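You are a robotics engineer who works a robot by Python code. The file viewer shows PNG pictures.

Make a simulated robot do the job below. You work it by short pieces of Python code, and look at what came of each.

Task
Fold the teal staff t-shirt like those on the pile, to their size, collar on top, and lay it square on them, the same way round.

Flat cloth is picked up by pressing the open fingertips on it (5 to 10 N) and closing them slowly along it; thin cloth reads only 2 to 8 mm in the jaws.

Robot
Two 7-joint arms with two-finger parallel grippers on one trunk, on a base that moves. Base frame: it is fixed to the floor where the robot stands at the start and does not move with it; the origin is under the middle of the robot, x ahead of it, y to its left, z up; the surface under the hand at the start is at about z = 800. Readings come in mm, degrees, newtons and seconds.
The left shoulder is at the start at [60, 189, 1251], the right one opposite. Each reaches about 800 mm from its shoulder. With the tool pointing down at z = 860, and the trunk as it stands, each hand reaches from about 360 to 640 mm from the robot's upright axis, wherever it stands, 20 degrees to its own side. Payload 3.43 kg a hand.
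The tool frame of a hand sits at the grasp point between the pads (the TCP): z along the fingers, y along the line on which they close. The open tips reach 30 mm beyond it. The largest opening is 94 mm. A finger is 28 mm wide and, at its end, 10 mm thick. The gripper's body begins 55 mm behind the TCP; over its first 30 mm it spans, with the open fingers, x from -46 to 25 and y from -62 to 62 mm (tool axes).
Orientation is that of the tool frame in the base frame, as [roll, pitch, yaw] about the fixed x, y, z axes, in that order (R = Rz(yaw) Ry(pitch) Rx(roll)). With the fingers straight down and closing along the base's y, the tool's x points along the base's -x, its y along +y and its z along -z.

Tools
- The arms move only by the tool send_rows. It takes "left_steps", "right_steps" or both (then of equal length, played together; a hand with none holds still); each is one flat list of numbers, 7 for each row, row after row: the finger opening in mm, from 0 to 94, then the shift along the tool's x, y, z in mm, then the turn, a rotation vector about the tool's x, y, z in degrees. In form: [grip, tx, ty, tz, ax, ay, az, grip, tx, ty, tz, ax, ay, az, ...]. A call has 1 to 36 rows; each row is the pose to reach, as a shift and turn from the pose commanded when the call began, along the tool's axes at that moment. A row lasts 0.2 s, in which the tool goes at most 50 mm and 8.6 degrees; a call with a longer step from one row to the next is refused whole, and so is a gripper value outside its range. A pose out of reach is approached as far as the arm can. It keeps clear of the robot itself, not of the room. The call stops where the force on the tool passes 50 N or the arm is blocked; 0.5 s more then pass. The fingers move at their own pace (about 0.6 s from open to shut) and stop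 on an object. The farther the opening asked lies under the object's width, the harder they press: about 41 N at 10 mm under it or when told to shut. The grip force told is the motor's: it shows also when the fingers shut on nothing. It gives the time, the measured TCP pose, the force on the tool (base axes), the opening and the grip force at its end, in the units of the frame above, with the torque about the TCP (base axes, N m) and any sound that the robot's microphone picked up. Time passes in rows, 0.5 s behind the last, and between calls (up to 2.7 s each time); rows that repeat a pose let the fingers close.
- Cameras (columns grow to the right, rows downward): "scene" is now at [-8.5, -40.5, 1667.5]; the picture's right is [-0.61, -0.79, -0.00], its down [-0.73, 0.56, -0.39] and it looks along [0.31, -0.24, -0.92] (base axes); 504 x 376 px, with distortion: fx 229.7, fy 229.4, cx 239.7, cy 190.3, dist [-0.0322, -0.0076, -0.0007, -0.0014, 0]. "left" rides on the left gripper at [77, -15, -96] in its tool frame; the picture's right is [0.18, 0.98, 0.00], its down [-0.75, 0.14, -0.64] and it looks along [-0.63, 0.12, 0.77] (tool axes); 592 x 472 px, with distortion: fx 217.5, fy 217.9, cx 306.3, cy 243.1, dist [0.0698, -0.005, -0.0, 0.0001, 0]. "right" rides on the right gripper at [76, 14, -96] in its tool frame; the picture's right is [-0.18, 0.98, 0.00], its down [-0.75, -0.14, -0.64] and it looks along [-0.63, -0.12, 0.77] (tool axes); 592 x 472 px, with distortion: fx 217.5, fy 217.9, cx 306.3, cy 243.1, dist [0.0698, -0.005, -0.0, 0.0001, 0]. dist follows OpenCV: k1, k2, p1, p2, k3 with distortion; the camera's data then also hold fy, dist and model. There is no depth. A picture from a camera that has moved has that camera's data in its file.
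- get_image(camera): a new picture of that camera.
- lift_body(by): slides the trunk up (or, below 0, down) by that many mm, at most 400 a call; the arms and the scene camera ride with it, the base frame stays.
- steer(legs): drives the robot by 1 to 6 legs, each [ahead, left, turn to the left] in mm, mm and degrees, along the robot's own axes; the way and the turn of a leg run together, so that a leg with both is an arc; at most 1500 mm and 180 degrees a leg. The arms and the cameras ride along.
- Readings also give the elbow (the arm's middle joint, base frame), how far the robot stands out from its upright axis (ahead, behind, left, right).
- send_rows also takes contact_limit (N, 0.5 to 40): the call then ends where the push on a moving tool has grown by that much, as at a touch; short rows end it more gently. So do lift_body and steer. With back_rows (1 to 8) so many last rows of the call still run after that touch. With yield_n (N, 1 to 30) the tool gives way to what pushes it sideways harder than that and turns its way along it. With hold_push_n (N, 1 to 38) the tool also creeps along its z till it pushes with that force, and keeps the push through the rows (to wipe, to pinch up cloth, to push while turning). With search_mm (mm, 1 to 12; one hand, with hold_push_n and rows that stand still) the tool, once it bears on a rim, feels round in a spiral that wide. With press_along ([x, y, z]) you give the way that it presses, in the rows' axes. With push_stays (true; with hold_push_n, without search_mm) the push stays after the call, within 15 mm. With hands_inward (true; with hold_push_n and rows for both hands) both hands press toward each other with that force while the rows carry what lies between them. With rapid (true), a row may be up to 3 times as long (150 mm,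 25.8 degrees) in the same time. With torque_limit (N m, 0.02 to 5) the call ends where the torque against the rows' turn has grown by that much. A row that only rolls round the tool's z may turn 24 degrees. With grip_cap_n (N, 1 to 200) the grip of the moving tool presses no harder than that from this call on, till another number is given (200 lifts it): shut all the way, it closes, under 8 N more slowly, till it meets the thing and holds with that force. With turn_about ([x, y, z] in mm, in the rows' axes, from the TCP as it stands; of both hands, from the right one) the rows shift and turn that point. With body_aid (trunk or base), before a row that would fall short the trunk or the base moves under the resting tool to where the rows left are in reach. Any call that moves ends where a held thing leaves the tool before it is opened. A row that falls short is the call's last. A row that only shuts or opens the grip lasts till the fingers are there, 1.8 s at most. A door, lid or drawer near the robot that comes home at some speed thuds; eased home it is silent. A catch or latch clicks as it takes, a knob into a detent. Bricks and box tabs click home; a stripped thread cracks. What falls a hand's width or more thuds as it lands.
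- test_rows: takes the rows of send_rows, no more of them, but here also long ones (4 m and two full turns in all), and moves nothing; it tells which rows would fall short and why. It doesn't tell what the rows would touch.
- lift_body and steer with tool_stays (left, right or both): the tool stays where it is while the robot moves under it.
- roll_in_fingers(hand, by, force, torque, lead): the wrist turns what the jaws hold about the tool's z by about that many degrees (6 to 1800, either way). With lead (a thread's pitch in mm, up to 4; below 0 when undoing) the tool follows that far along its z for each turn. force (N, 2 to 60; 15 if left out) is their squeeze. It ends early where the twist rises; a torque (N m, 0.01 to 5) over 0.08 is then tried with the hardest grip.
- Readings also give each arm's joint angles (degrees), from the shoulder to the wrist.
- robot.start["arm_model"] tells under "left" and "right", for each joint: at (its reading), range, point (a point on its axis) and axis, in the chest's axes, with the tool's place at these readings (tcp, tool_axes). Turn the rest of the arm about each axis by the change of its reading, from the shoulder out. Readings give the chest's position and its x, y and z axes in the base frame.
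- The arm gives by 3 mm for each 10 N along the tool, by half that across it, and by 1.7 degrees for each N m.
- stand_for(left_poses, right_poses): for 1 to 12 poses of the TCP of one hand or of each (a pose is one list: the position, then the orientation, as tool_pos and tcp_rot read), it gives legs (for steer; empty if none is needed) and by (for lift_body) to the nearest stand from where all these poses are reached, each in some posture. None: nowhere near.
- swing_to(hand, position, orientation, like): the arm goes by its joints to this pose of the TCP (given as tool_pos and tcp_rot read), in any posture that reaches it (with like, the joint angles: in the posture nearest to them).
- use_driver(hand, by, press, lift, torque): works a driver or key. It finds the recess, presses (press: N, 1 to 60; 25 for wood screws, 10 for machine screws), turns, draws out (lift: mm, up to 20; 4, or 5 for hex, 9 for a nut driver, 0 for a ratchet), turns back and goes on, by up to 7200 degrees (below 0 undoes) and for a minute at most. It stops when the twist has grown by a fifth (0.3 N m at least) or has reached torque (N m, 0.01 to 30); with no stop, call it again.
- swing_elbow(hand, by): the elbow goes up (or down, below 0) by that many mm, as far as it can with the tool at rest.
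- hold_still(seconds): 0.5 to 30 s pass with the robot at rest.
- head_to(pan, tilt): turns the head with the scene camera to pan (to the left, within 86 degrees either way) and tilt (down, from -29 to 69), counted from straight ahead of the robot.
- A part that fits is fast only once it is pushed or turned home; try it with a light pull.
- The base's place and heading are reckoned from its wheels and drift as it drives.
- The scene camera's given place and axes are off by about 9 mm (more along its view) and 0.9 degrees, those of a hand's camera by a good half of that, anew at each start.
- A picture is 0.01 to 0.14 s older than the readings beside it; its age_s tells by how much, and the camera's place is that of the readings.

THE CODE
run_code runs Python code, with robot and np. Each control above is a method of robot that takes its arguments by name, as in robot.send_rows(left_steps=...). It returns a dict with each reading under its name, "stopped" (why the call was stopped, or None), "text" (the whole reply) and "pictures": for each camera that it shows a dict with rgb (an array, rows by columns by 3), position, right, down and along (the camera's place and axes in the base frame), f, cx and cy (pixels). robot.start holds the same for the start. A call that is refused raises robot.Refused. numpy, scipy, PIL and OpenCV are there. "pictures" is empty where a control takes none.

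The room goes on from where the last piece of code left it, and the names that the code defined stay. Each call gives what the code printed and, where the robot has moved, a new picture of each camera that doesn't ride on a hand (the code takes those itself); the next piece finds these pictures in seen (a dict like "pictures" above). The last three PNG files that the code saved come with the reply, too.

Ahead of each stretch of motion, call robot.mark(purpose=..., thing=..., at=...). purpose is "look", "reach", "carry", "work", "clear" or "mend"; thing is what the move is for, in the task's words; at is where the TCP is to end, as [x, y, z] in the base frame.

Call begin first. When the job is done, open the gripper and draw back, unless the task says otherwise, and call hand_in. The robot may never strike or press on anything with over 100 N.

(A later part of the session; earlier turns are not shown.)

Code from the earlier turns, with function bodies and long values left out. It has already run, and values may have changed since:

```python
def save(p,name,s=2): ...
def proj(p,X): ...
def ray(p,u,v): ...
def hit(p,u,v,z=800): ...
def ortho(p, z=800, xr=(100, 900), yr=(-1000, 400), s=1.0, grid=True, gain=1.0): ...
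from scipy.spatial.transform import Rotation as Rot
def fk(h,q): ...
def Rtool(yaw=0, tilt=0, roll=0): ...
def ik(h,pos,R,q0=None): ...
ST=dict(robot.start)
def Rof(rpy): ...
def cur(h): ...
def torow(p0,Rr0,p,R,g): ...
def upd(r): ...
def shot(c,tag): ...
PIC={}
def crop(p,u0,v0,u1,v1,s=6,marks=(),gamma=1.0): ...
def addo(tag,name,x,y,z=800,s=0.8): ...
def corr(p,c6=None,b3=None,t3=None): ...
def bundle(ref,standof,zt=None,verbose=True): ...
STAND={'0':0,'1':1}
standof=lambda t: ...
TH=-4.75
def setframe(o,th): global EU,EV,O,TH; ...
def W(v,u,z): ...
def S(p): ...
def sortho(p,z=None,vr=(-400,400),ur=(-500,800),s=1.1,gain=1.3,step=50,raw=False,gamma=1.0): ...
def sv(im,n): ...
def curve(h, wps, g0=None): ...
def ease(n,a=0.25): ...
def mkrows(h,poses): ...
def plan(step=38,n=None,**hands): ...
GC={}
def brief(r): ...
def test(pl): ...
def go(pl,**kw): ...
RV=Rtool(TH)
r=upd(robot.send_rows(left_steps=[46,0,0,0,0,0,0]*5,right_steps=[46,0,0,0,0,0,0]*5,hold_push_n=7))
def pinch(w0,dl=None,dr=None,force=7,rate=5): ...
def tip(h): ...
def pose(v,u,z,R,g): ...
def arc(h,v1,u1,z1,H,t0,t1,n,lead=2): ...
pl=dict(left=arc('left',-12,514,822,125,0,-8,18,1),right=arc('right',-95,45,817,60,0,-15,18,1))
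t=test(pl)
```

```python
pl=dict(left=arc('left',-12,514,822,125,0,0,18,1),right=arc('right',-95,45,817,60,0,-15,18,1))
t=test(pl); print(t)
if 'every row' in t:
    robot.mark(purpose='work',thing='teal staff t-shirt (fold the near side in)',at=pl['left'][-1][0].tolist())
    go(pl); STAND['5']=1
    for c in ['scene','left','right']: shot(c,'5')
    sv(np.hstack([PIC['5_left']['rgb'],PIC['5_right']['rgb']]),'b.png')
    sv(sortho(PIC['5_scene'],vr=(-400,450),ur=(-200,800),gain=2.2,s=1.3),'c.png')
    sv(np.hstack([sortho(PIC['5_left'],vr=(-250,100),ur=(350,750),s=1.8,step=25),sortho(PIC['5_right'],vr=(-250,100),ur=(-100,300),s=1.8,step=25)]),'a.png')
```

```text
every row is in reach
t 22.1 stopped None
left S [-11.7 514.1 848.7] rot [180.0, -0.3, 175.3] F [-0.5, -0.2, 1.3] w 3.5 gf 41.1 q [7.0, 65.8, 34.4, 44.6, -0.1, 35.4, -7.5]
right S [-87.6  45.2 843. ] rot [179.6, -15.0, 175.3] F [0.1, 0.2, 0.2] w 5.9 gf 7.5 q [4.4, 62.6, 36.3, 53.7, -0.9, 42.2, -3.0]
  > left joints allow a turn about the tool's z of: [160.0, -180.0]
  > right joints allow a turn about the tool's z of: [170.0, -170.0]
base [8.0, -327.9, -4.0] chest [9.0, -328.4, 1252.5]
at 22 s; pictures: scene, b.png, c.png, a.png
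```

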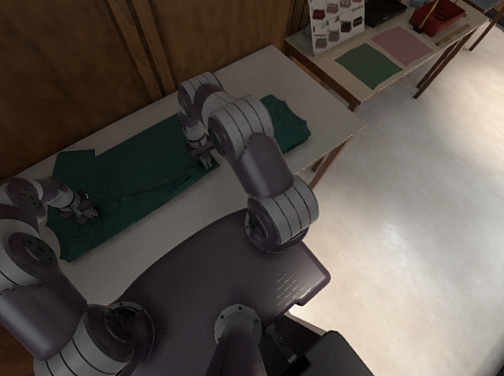

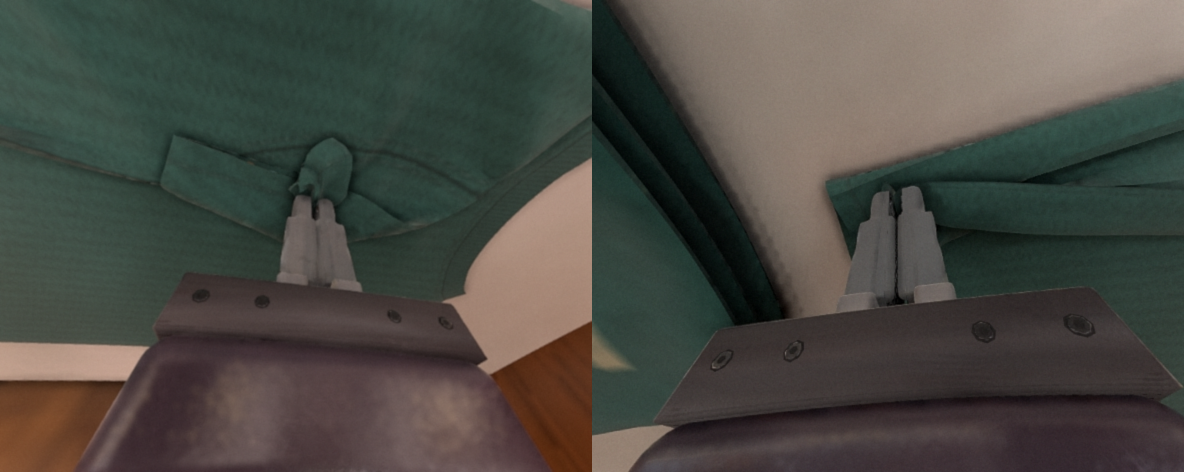

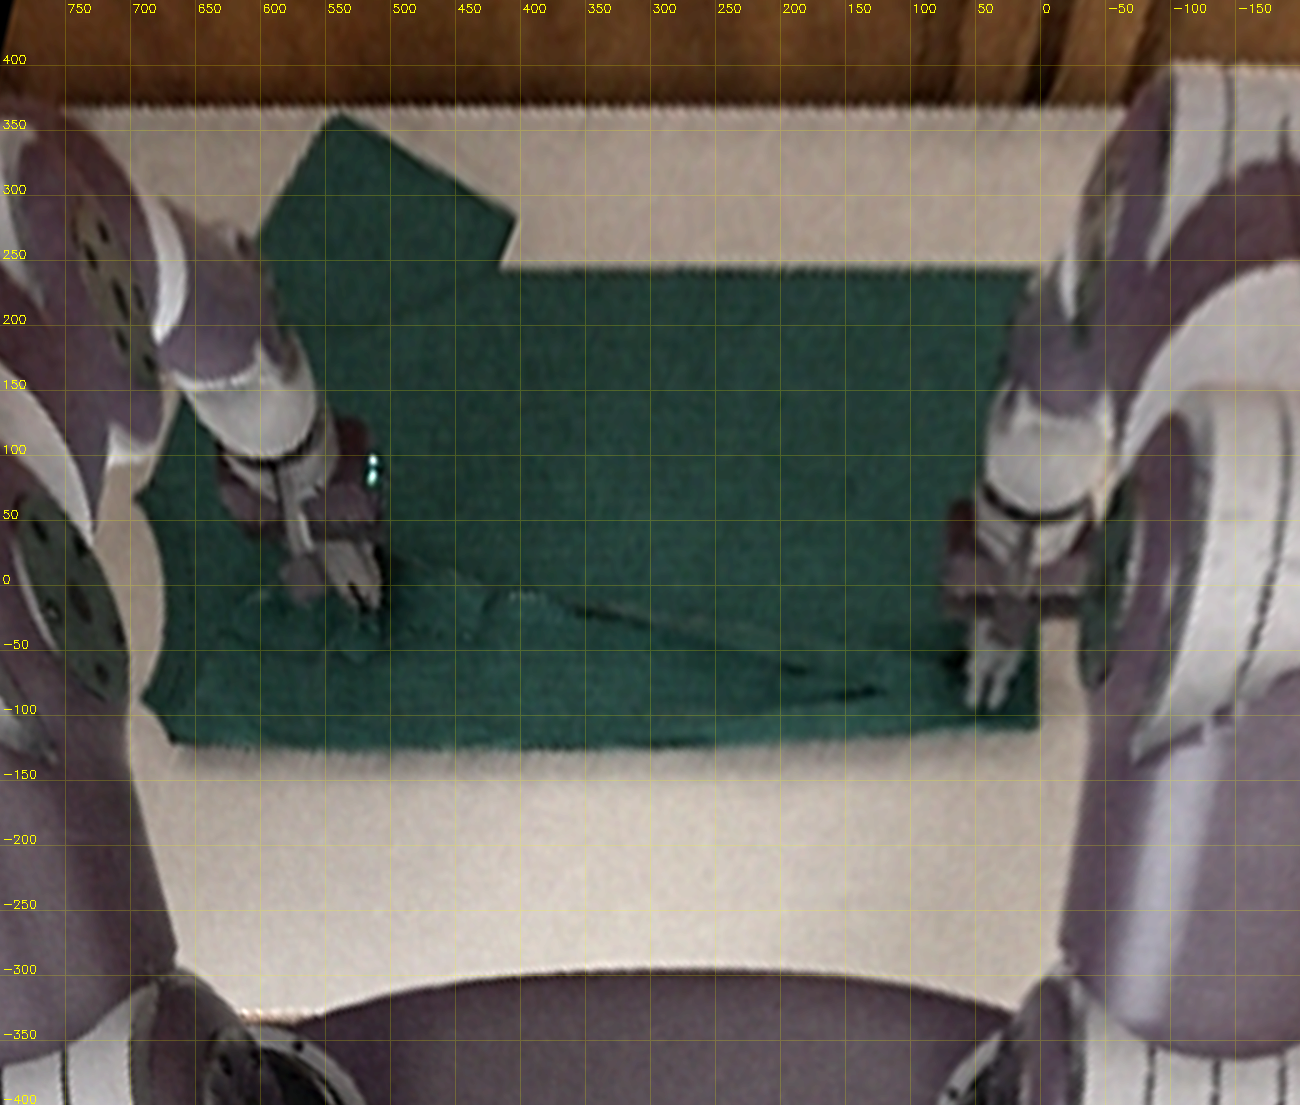

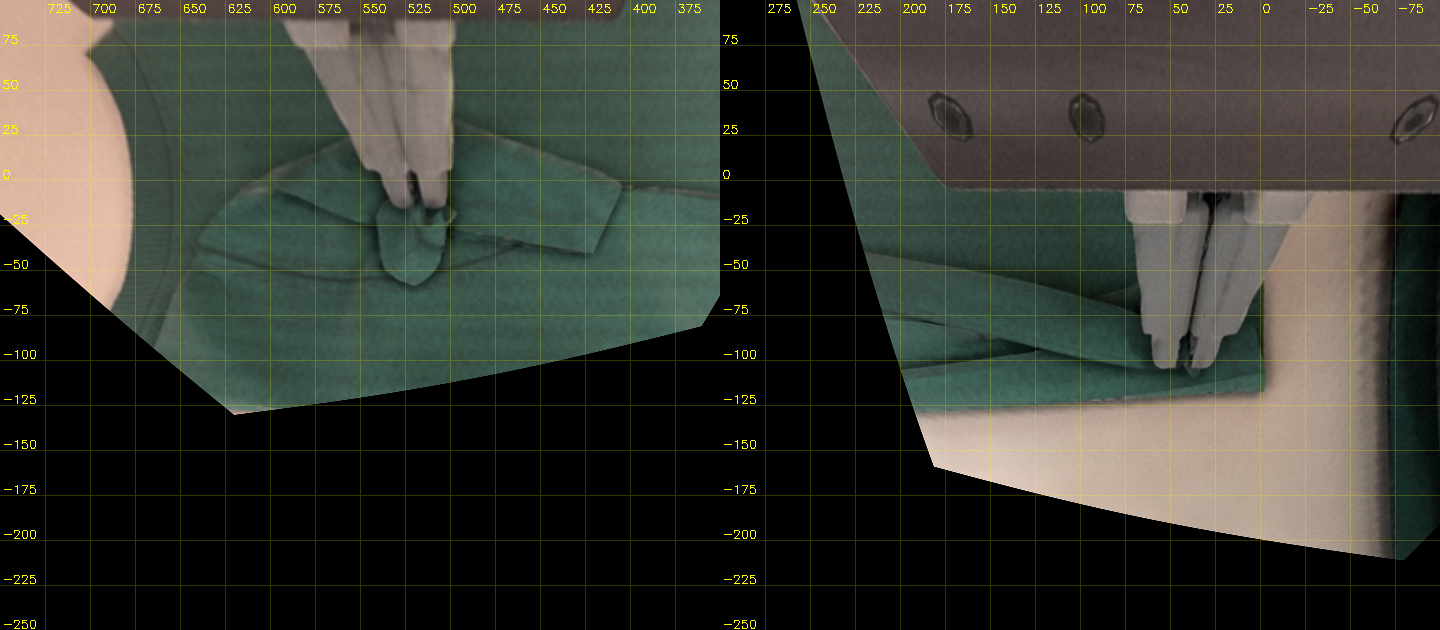

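```python
print(tip('left'),tip('right'))
pl=dict(left=arc('left',-305,509,822,110,0,0,15,0),right=arc('right',-239,45,802,55,-15,0,15,0))
t=test(pl); print(t)
if 'every row' in t:
    robot.mark(purpose='mend',thing='teal staff t-shirt (open the near side to grip the hem anew)',at=pl['right'][-1][0].tolist())
    go(pl); STAND['6']=1
    for c in ['scene','left','right']: shot(c,'6')
    sv(np.hstack([PIC['6_left']['rgb'],PIC['6_right']['rgb']]),'b.png')
    sv(sortho(PIC['6_scene'],vr=(-400,450),ur=(-200,800),gain=2.2,s=1.3),'c.png')
```

```text
[-11.86865774 514.09570897 818.70041123] [-95.40830721  45.40027166 814.02293138]
every row is in reach
t 25.6 stopped None
left S [-305.3  509.1  852.1] rot [-180.0, 0.0, 175.3] F [-0.1, -0.2, -0.2] w 3.5 gf 41.1 q [17.1, 23.8, 77.6, 90.5, 0.2, -12.1, -17.8]
right S [-238.9   44.6  832.8] rot [-179.8, -0.5, 175.2] F [-0.3, 0.4, 0.0] w 5.8 gf 7.6 q [7.1, 26.4, 82.1, 71.0, -13.6, 1.0, 7.1]
  > left joints allow a turn about the tool's z of: [160.0, -200.0]
  > right joints allow a turn about the tool's z of: [340.0, -330.0]
base [8.1, -327.9, -4.0] chest [7.8, -328.1, 1249.4]
at 26 s; pictures: scene, b.png, c.png
```

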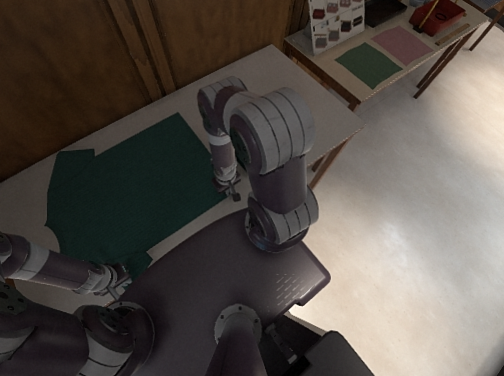

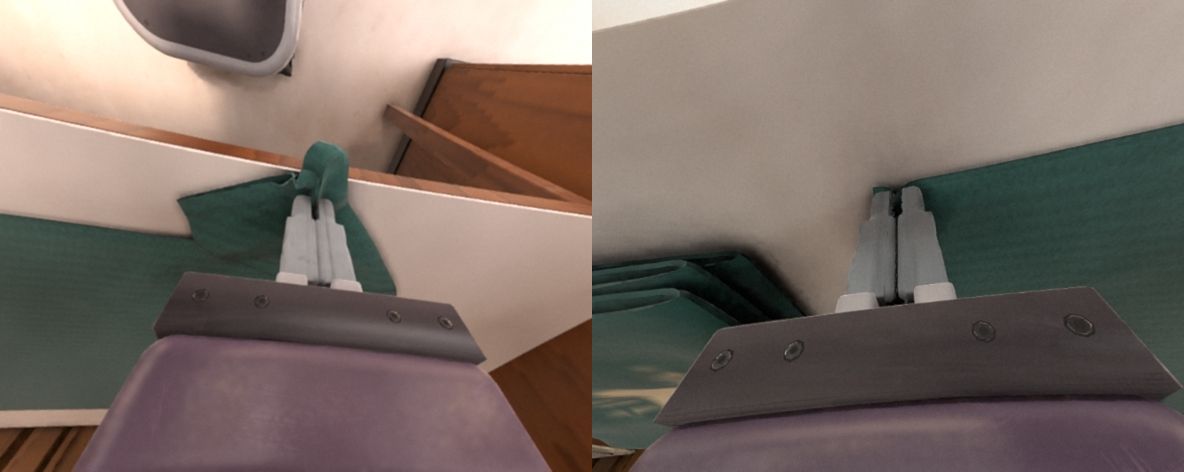

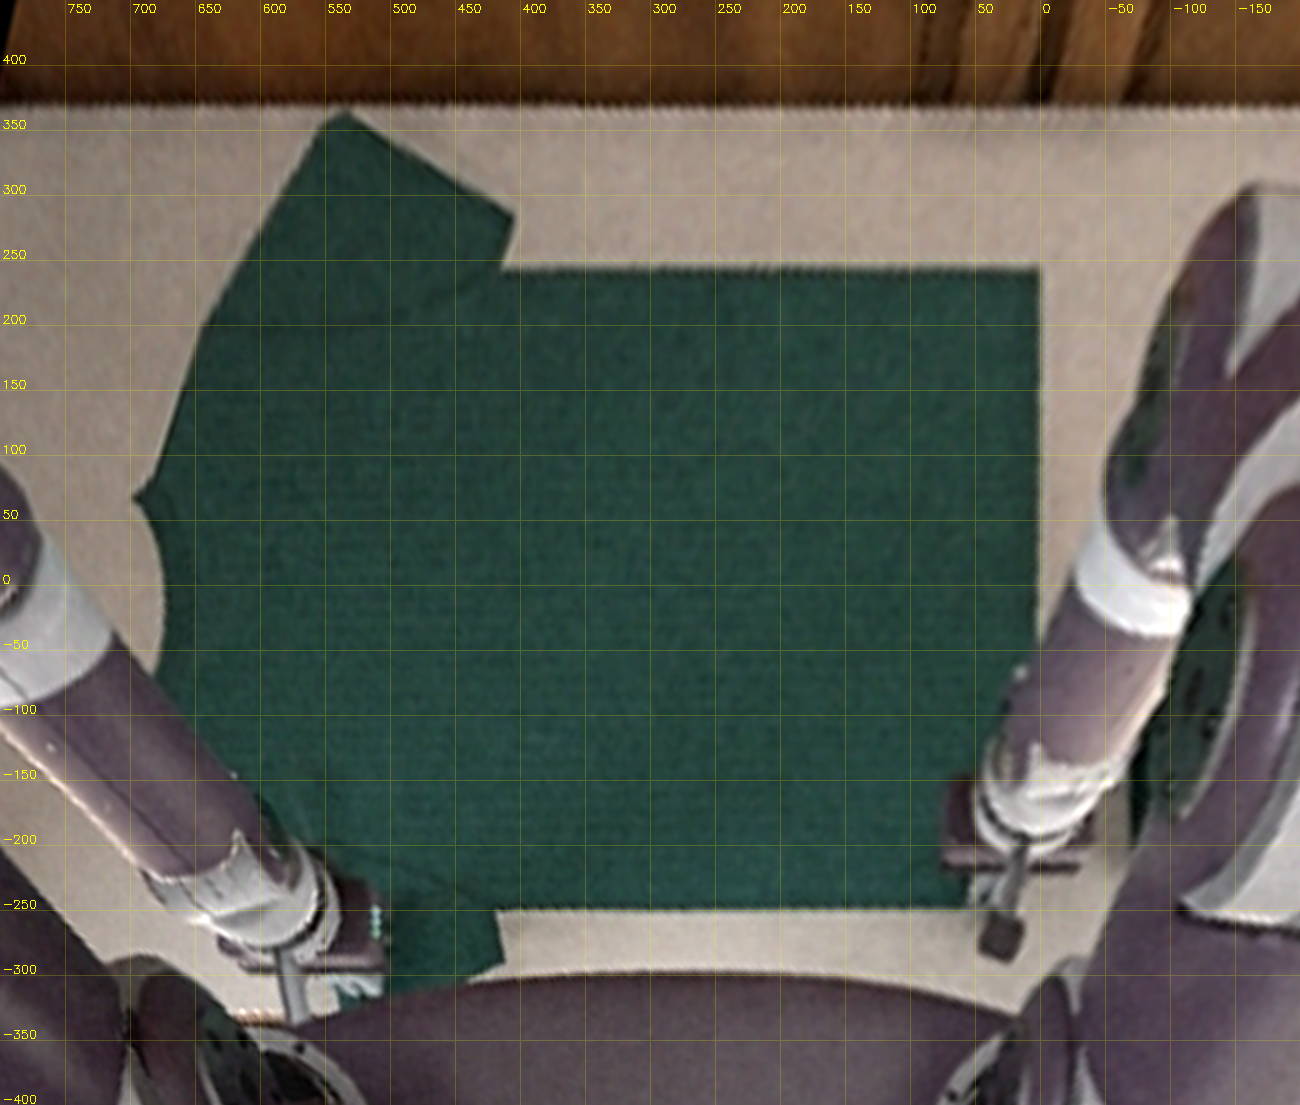

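```python
RA=Rtool(TH+90)
rows=[pose(-239,38,802,RV,20),pose(-239,30,803,RV,40),pose(-239,29,810,RV,40)]
for s in ease(13,0.15):
    rows.append(pose(-239+6*s,29-13*s,810+14*np.sin(np.pi*min(1,s*0.8+0.1))+2*s,Rtool(TH+90*s),40 if s<0.5 else 33))
pl=dict(right=rows); t=test(pl); print(t)
if 'every row' in t:
    robot.mark(purpose='mend',thing='teal staff t-shirt (grip the hem corner across its edge)',at=W(-233,16,830).tolist())
    go(pl); STAND['7']=1
    for c in ['right']: shot(c,'7')
    print(tip('right'))
    save(PIC['7_right'],'b.png')
    sv(sortho(PIC['7_right'],vr=(-350,-100),ur=(-100,200),s=3,step=25),'a.png')
```

```text
every row is in reach
t 29.4 stopped None
left S [-305.1  509.   852.2] rot [-180.0, 0.0, 175.3] F [0.1, -0.1, -0.5] w 3.5 gf 41.3 q [17.0, 23.8, 77.6, 90.5, 0.2, -12.0, -17.8]
right S [-232.4   15.7  845.6] rot [-179.9, 0.1, -94.5] F [-0.3, 0.3, -0.3] w 32.8 gf 0.1 q [13.6, 27.7, 75.0, 77.2, -60.8, -0.2, -42.4]
  > right joints allow a turn about the tool's z of: [360.0, -230.0]
base [8.0, -327.9, -4.0] chest [7.7, -328.2, 1249.4]
[-232.34691078   15.76199358  815.60009139]
at 29 s; pictures: scene, b.png, a.png
```

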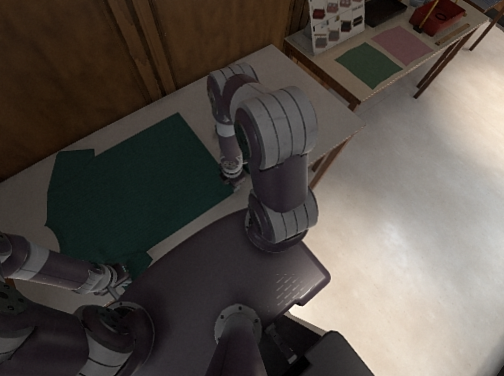

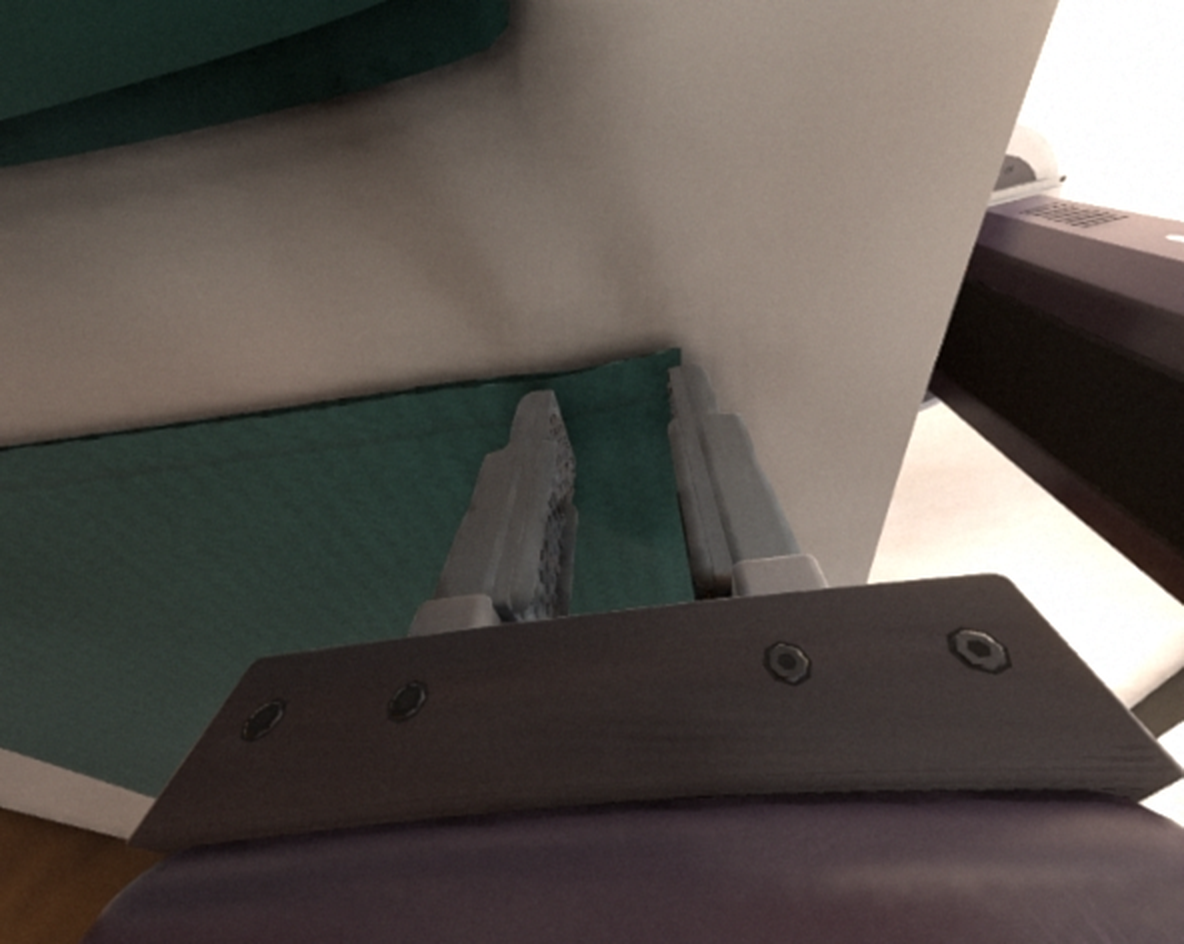

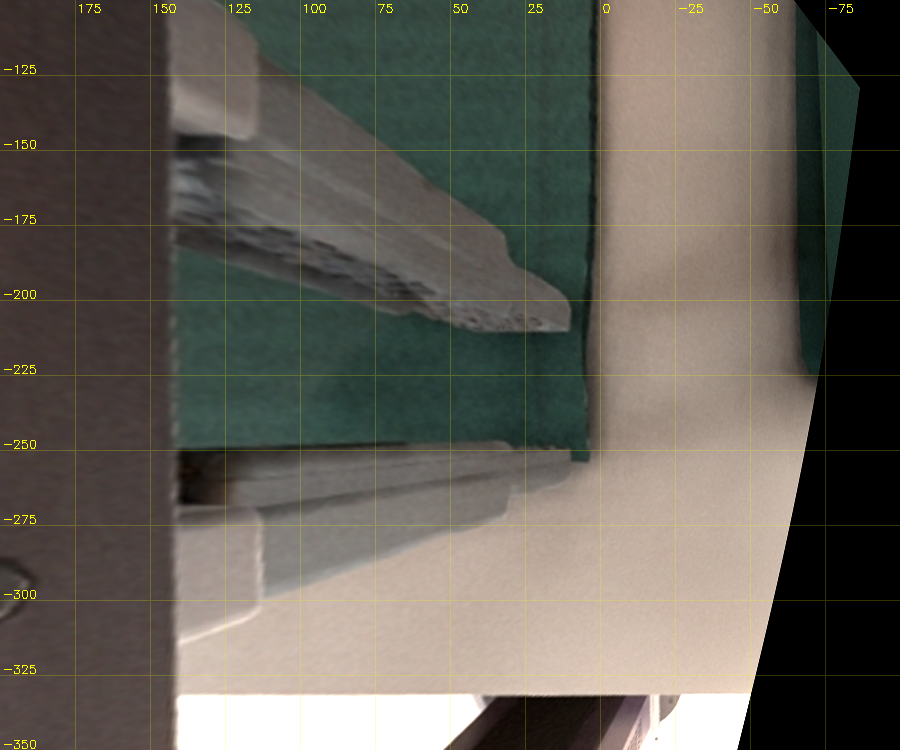

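```python
go(dict(right=[pose(-232.3,17.5,809,RA,33),pose(-232.3,18.5,803,RA,33),pose(-232.3,18.5,801,RA,33)]))
def pinch(w0,dl=None,dr=None,force=7,rate=6,lead=3,wl=None,wr=None):
    kw={}
    n=int(np.ceil((w0-8)/rate))
    for h,d,w in(('left',dl,wl),('right',dr,wr)):
        if d is None: continue
        w=w or w0
        gs=[w]*lead+list(np.linspace(w,12,n)[1:])+[0,0,0]
        rows=[]
        for g in gs:
            f=min(1,(w-g)/(w-4)); rows+=[float(g),float(d[0]*f),float(d[1]*f),0,0,0,0]
        kw[h+'_steps']=rows; GC[h]=0.
    r=upd(robot.send_rows(hold_push_n=force,**kw)); brief(r); return r
pinch(33,None,(0,-11),rate=5)
STAND['8']=1; shot('right','8'); save(PIC['8_right'],'b.png')
q=corr(PIC['7_right'])
# column: front face edges as rays (robot-local)
def loc(p):
    b=ST['robot x, y, heading']; Rz=Rot.from_euler('z',-b[2],degrees=True).as_matrix(); return Rz@(np.asarray(p)-[b[0],b[1],0])
for (u,v) in[(487,123),(591,158),(466,197),(591,300),(495,103),(591,112)]:
    d=ray(q,u,v); a=loc(q['position']); b=loc(q['position']+d)-a
    print((u,v),[ (a+b*(x-a[0])/b[0]).round(0).tolist() for x in(0,-50,-100,-150)])
```

```text
t 30.3 stopped None
left S [-305.5  509.   852.3] rot [-180.0, 0.0, 175.3] F [-0.1, -0.1, -0.4] w 3.5 gf 41.2 q [17.1, 23.8, 77.6, 90.6, 0.1, -12.0, -17.8]
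right S [-233.1   18.4  831.8] rot [-179.9, 0.1, -94.6] F [0.0, -0.1, 0.1] w 32.8 gf 0.1 q [13.1, 29.7, 77.5, 72.8, -60.5, -0.2, -42.1]
  > right joints allow a turn about the tool's z of: [360.0, -230.0]
base [8.1, -327.9, -4.0] chest [7.5, -328.2, 1249.4]
t 32.4 stopped None
left S [-305.7  509.2  852.2] rot [-180.0, 0.0, 175.3] F [0.0, -0.1, -0.6] w 3.5 gf 41.3 q [17.1, 23.8, 77.6, 90.5, 0.2, -12.0, -17.8]
right S [-223.2   18.9  829.5] rot [-179.9, -0.3, -95.0] F [-2.3, 0.9, 7.8] w 3.1 gf 3.8 q [12.3, 32.9, 73.4, 73.3, -59.8, 0.2, -41.6]
  > right joints allow a turn about the tool's z of: [360.0, -230.0]
base [8.0, -327.9, -4.0] chest [6.7, -327.8, 1249.6]
(487, 123) [[0.0, -153.0, 479.0], [-50.0, -125.0, 403.0], [-100.0, -96.0, 327.0], [-150.0, -68.0, 250.0]]
(591, 158) [[0.0, -156.0, 664.0], [-50.0, -128.0, 619.0], [-100.0, -100.0, 573.0], [-150.0, -72.0, 528.0]]
(466, 197) [[0.0, -9.0, 489.0], [-50.0, 44.0, 414.0], [-100.0, 96.0, 339.0], [-150.0, 149.0, 265.0]]
(591, 300) [[0.0, -12.0, 755.0], [-50.0, 40.0, 725.0], [-100.0, 93.0, 695.0], [-150.0, 145.0, 666.0]]
(495, 103) [[0.0, -184.0, 482.0], [-50.0, -161.0, 407.0], [-100.0, -137.0, 331.0], [-150.0, -114.0, 255.0]]
(591, 112) [[0.0, -197.0, 636.0], [-50.0, -176.0, 586.0], [-100.0, -155.0, 536.0], [-150.0, -133.0, 486.0]]
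at 32 s; pictures: scene, b.png
```

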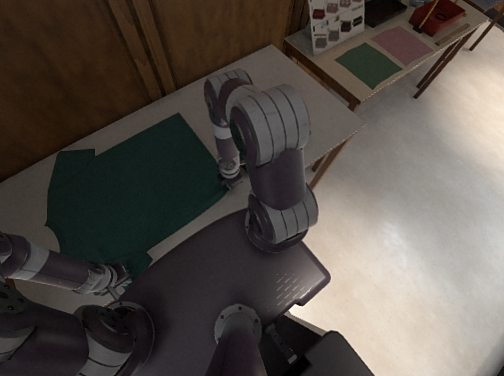

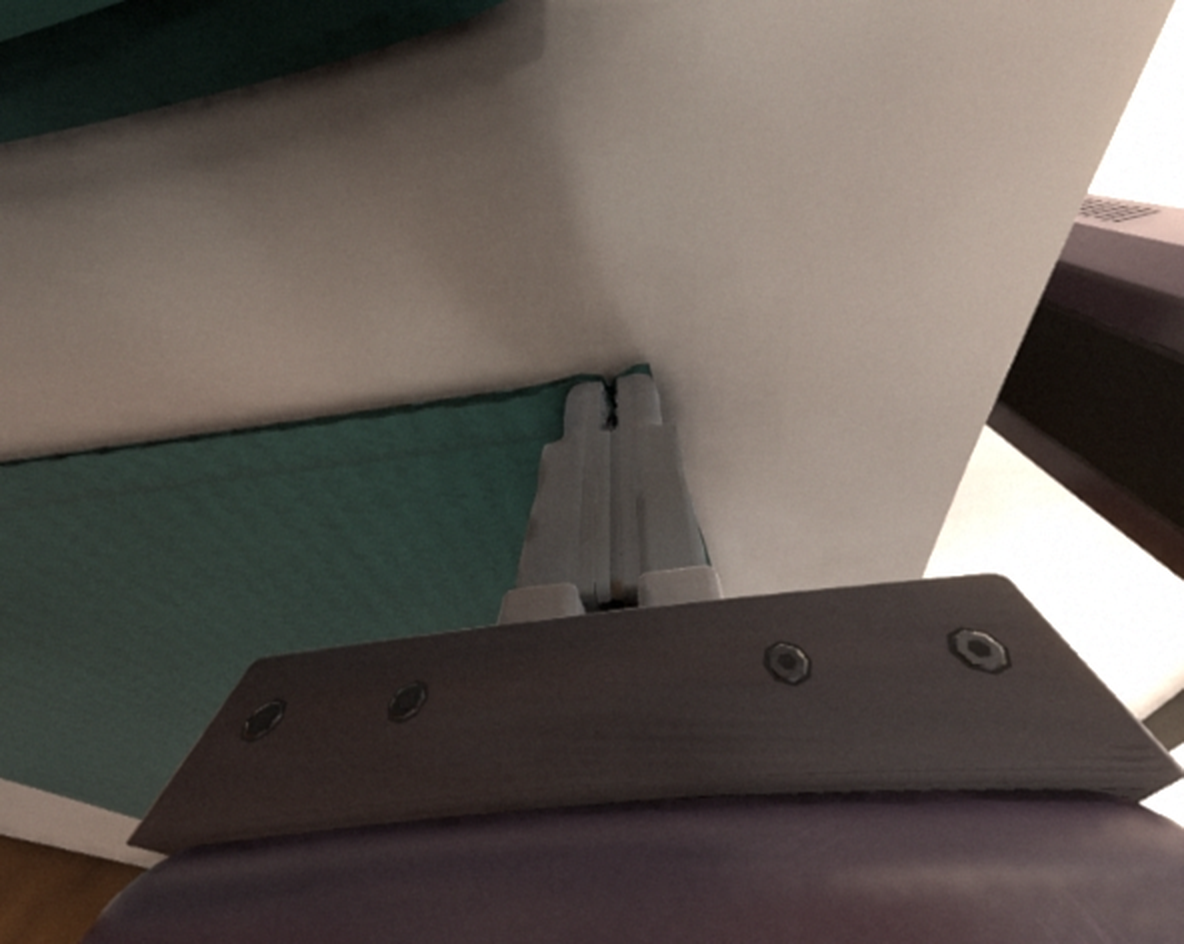

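```python
def Rt(tilt,spin=0): # lean about the shirt's long axis, then spin about the tool's own axis (spin like yaw)
    return Rtool(TH,tilt)@Rot.from_euler('z',-spin,degrees=True).as_matrix()
print(np.abs(Rt(0,90)-RA).max())
def arc(h,v1,u1,z1,H,t0,t1,n,spin=0,lead=0,pw=1.0):
    v0,u0,z0=tip(h); out=[pose(v0,u0,z0,Rt(t0,spin),0)]*lead
    for s in ease(n,0.2):
        a=np.pi*s; f=0.6*(1-np.cos(a))/2+0.4*s
        out.append(pose(v0+(v1-v0)*f,u0+(u1-u0)*s,z0+(z1-z0)*s+H*np.sin(a),Rt(t0+(t1-t0)*s**pw,spin),0))
    return out
for tl in(-15,0):
    pl=dict(left=arc('left',-68,514,820,62,0,0,14),right=arc('right',-90,17,813,42,0,tl,14,spin=90,pw=2))
    t=test(pl); print(tl,t)
    if 'every row' in t: break
if 'every row' in t:
    robot.mark(purpose='work',thing='teal staff t-shirt (fold the near side in)',at=pl['left'][-1][0].tolist())
    go(pl); STAND['9']=1
    for c in ['scene','left','right']: shot(c,'9')
    sv(np.hstack([PIC['9_left']['rgb'],PIC['9_right']['rgb']]),'b.png')
    sv(sortho(PIC['9_scene'],vr=(-300,400),ur=(-200,800),gain=2.2,s=1.3),'c.png')
    sv(np.hstack([sortho(PIC['9_left'],vr=(-250,100),ur=(350,750),s=1.8,step=25),sortho(PIC['9_right'],vr=(-250,100),ur=(-100,300),s=1.8,step=25)]),'a.png')
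```

```text
2.636779683484747e-16
-15 every row is in reach
t 36.3 stopped None
left S [-67.9 513.5 849.7] rot [-180.0, -0.1, 175.3] F [-0.7, 0.2, 0.6] w 3.5 gf 40.9 q [7.9, 53.4, 46.4, 55.5, 0.0, 24.8, -8.5]
right S [-80.6  16.6 839.9] rot [165.2, 0.3, -94.9] F [0.0, -0.3, 0.3] w 2.2 gf 40.8 q [7.8, 89.4, -18.9, 86.6, -2.5, 37.6, -94.9]
  > left joints allow a turn about the tool's z of: [160.0, -180.0]
  > right joints allow a turn about the tool's z of: [260.0, -70.0]
base [8.0, -327.9, -4.0] chest [8.6, -328.5, 1252.9]
at 36 s; pictures: scene, b.png, c.png, a.png
```

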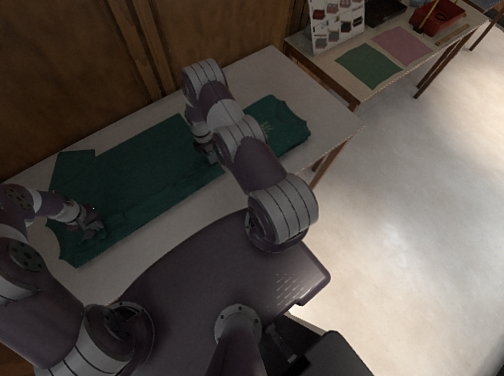

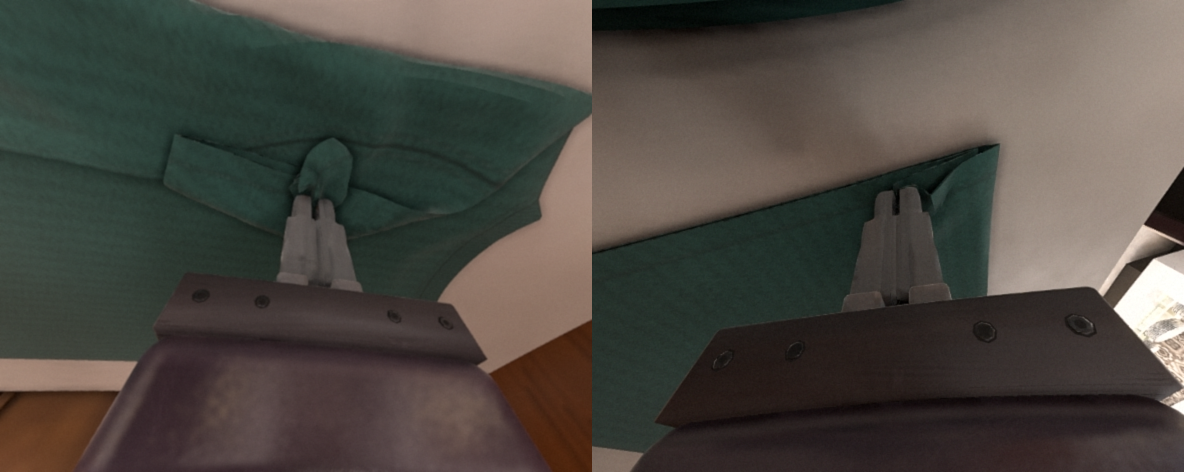

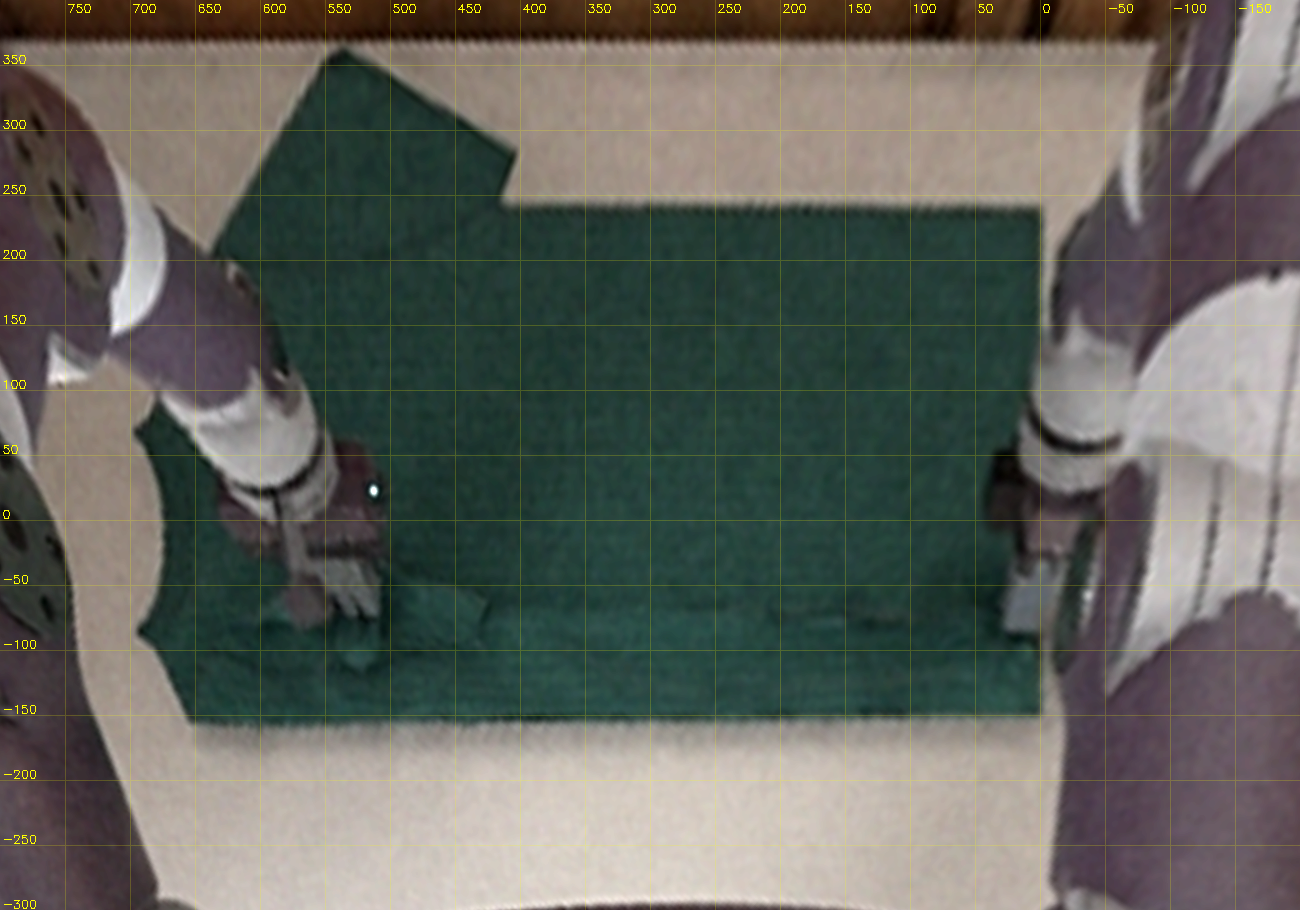

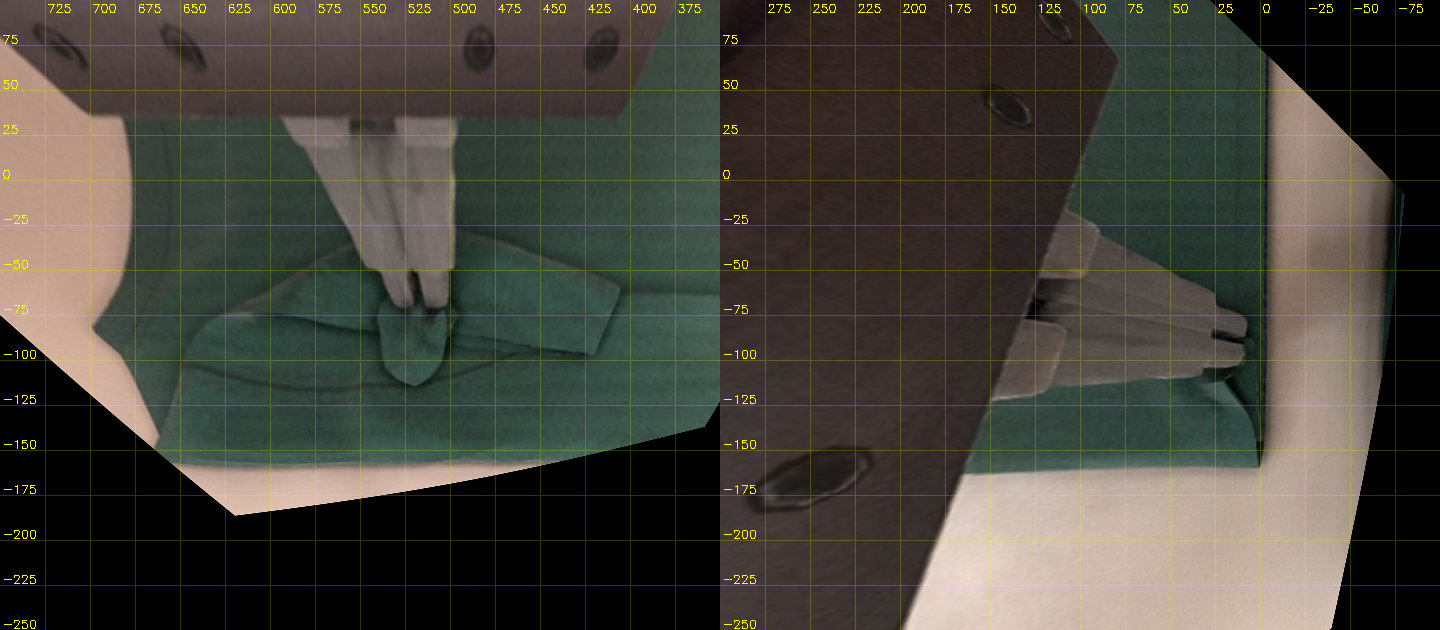

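```python
vl,ul,zl=tip('left'); vr,ur,zr=tip('right'); print(tip('left'),tip('right'))
L=[pose(vl+8,ul,818,RV,0),pose(vl+17,ul+1,816,RV,0),pose(vl+21,ul+2,814,RV,0),pose(vl+21,ul+2,814,RV,20),pose(vl+22,ul+4,816,RV,44),pose(vl+25,ul+5,822,RV,46),
   pose(vl+30,ul+5,835,RV,46),pose(vl+36,ul+5,855,RV,46),pose(vl+42,ul+5,880,RV,46),pose(vl+46,ul+5,900,RV,46),pose(vl+48,ul+5,912,RV,46)]
Rr_=Rt(-15,90)
R=[pose(vr+6,ur,812,Rr_,0),pose(vr+13,ur,812,Rr_,0),pose(vr+16,ur,811,Rr_,0),pose(vr+18,ur,811,Rr_,14),pose(vr+26,ur,811,Rr_,24),pose(vr+42,ur,811,Rt(-12,90),24),
   pose(vr+60,ur,813,Rt(-9,90),24),pose(vr+75,ur,830,Rt(-6,90),28),pose(vr+84,ur,860,Rt(-3,90),33),pose(vr+88,ur,890,Rt(0,90),33),pose(vr+90,ur,908,Rt(0,90),33)]
pl=dict(left=L,right=R); t=test(pl); print(t)
if 'every row' in t:
    robot.mark(purpose='work',thing='teal staff t-shirt (lay the near side down and let go)',at=L[-1][0].tolist())
    go(pl); STAND['10']=1
    for c in ['scene','left','right']: shot(c,'10')
    sv(np.hstack([PIC['10_left']['rgb'],PIC['10_right']['rgb']]),'b.png')
    sv(sortho(PIC['10_scene'],vr=(-300,400),ur=(-200,800),gain=2.2,s=1.3),'c.png')
    sv(np.hstack([sortho(PIC['10_left'],vr=(-250,100),ur=(350,750),s=1.8,step=25),sortho(PIC['10_right'],vr=(-250,100),ur=(-100,300),s=1.8,step=25)]),'a.png')
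```

```text
[-67.91112051 513.54445929 819.70004569] [-88.21311745  16.75868177 810.89569593]
every row is in reach
t 38.9 stopped None
left S [-19.2 518.9 941.9] rot [179.8, 0.1, 175.3] F [-0.2, 0.0, -0.1] w 46.8 gf 0.0 q [7.6, 46.5, 39.2, 56.0, -0.3, 38.0, -7.9]
right S [  1.9  17.4 938.6] rot [-180.0, -0.2, -94.5] F [0.2, 0.0, -0.1] w 32.8 gf 0.0 q [7.1, 76.8, -20.8, 89.8, -0.4, 34.0, -96.4]
  > left joints allow a turn about the tool's z of: [160.0, -180.0]
  > right joints allow a turn about the tool's z of: [270.0, -70.0]
base [8.0, -327.9, -4.0] chest [9.0, -328.2, 1252.8]
at 39 s; pictures: scene, b.png, c.png, a.png
```

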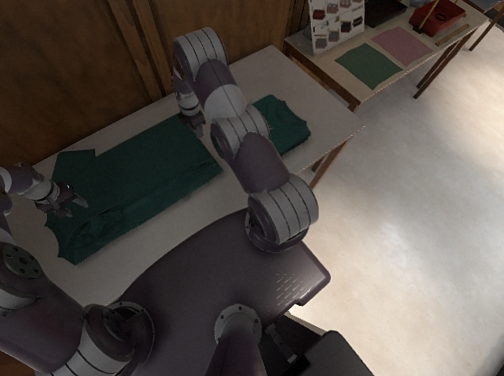

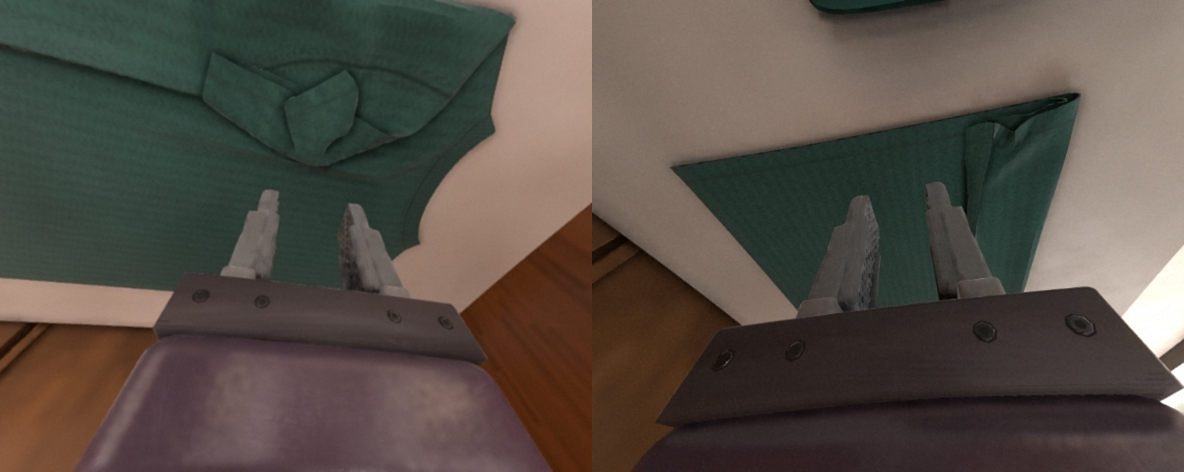

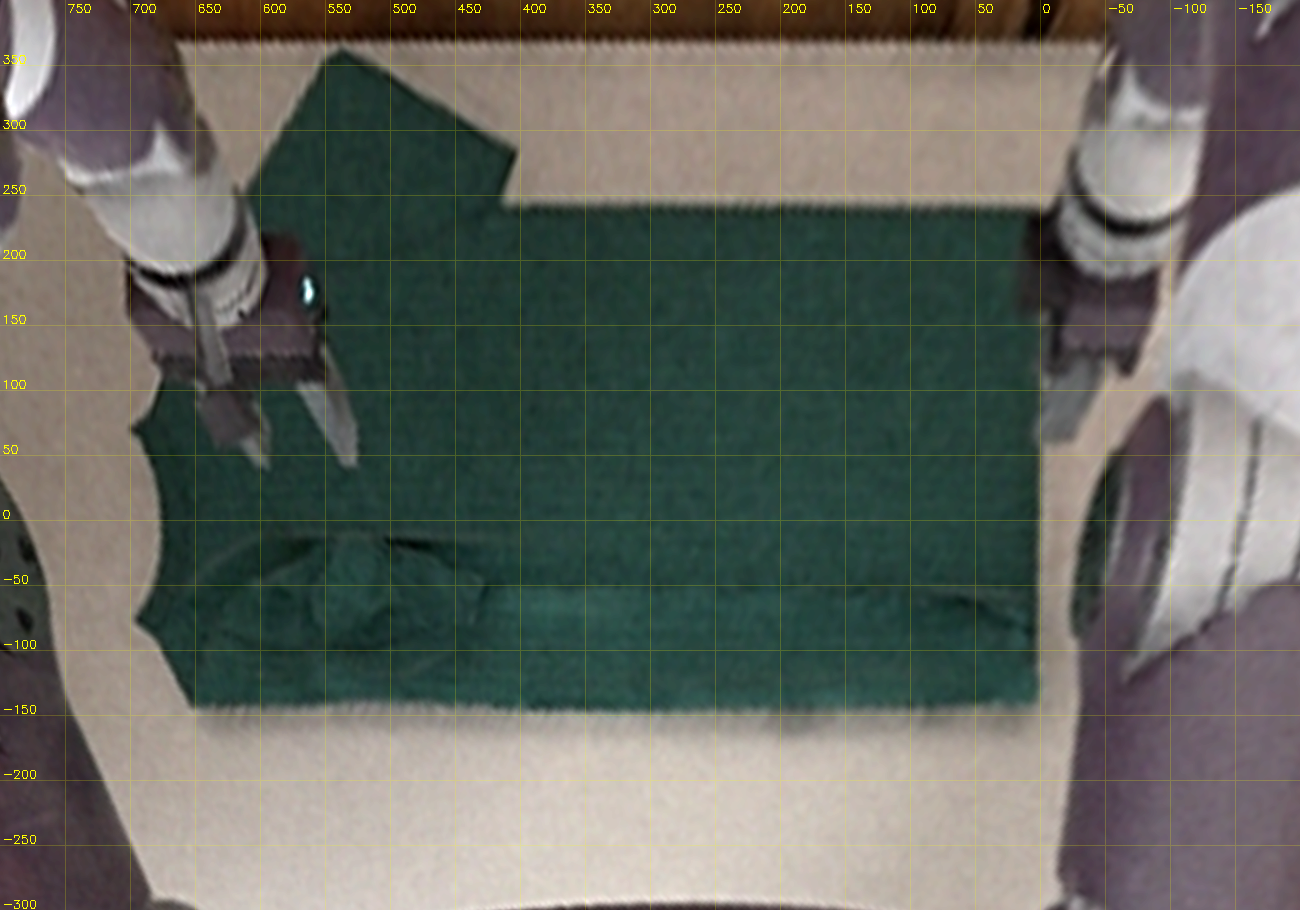

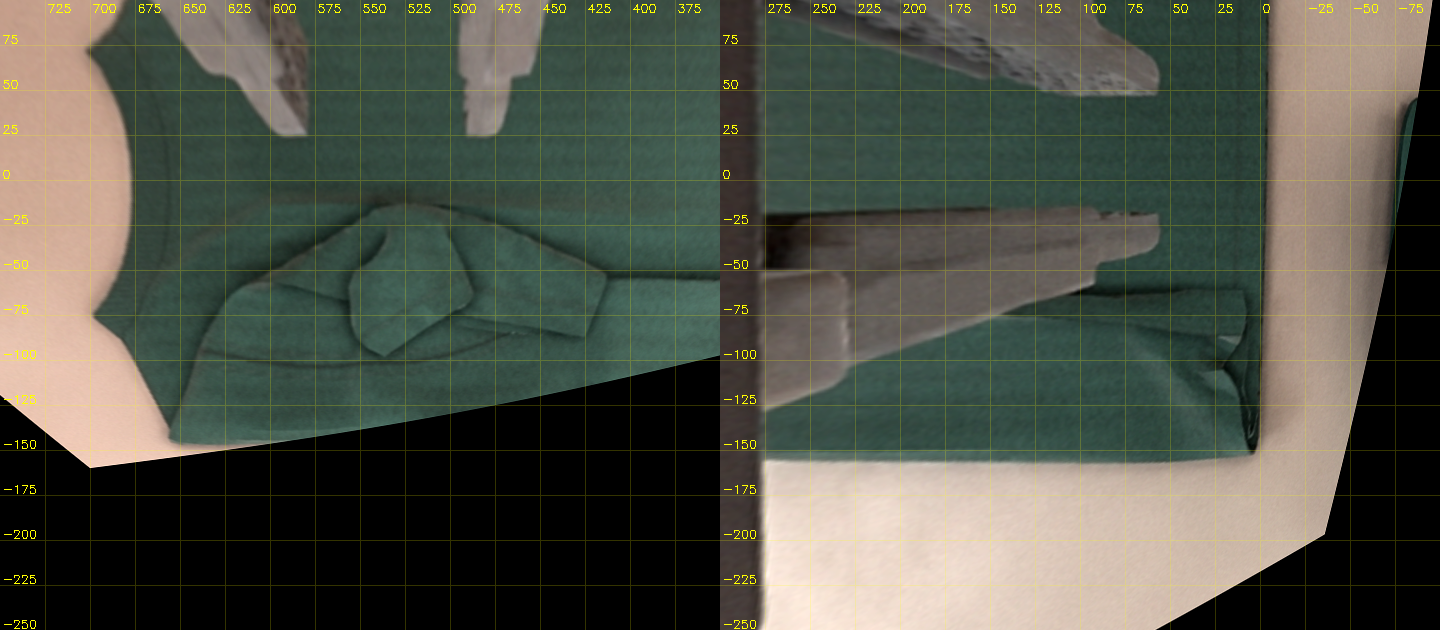

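```python
sv(crop(PIC['10_right'],320,60,540,260,5,gamma=0.6),'a.png')
sv(crop(PIC['10_left'],150,0,560,270,3,gamma=0.7),'b.png')
sv(crop(PIC['10_scene'],0,0,400,300,3,gamma=0.55),'c.png')
```

```text
at 39 s; pictures: a.png, b.png, c.png
```

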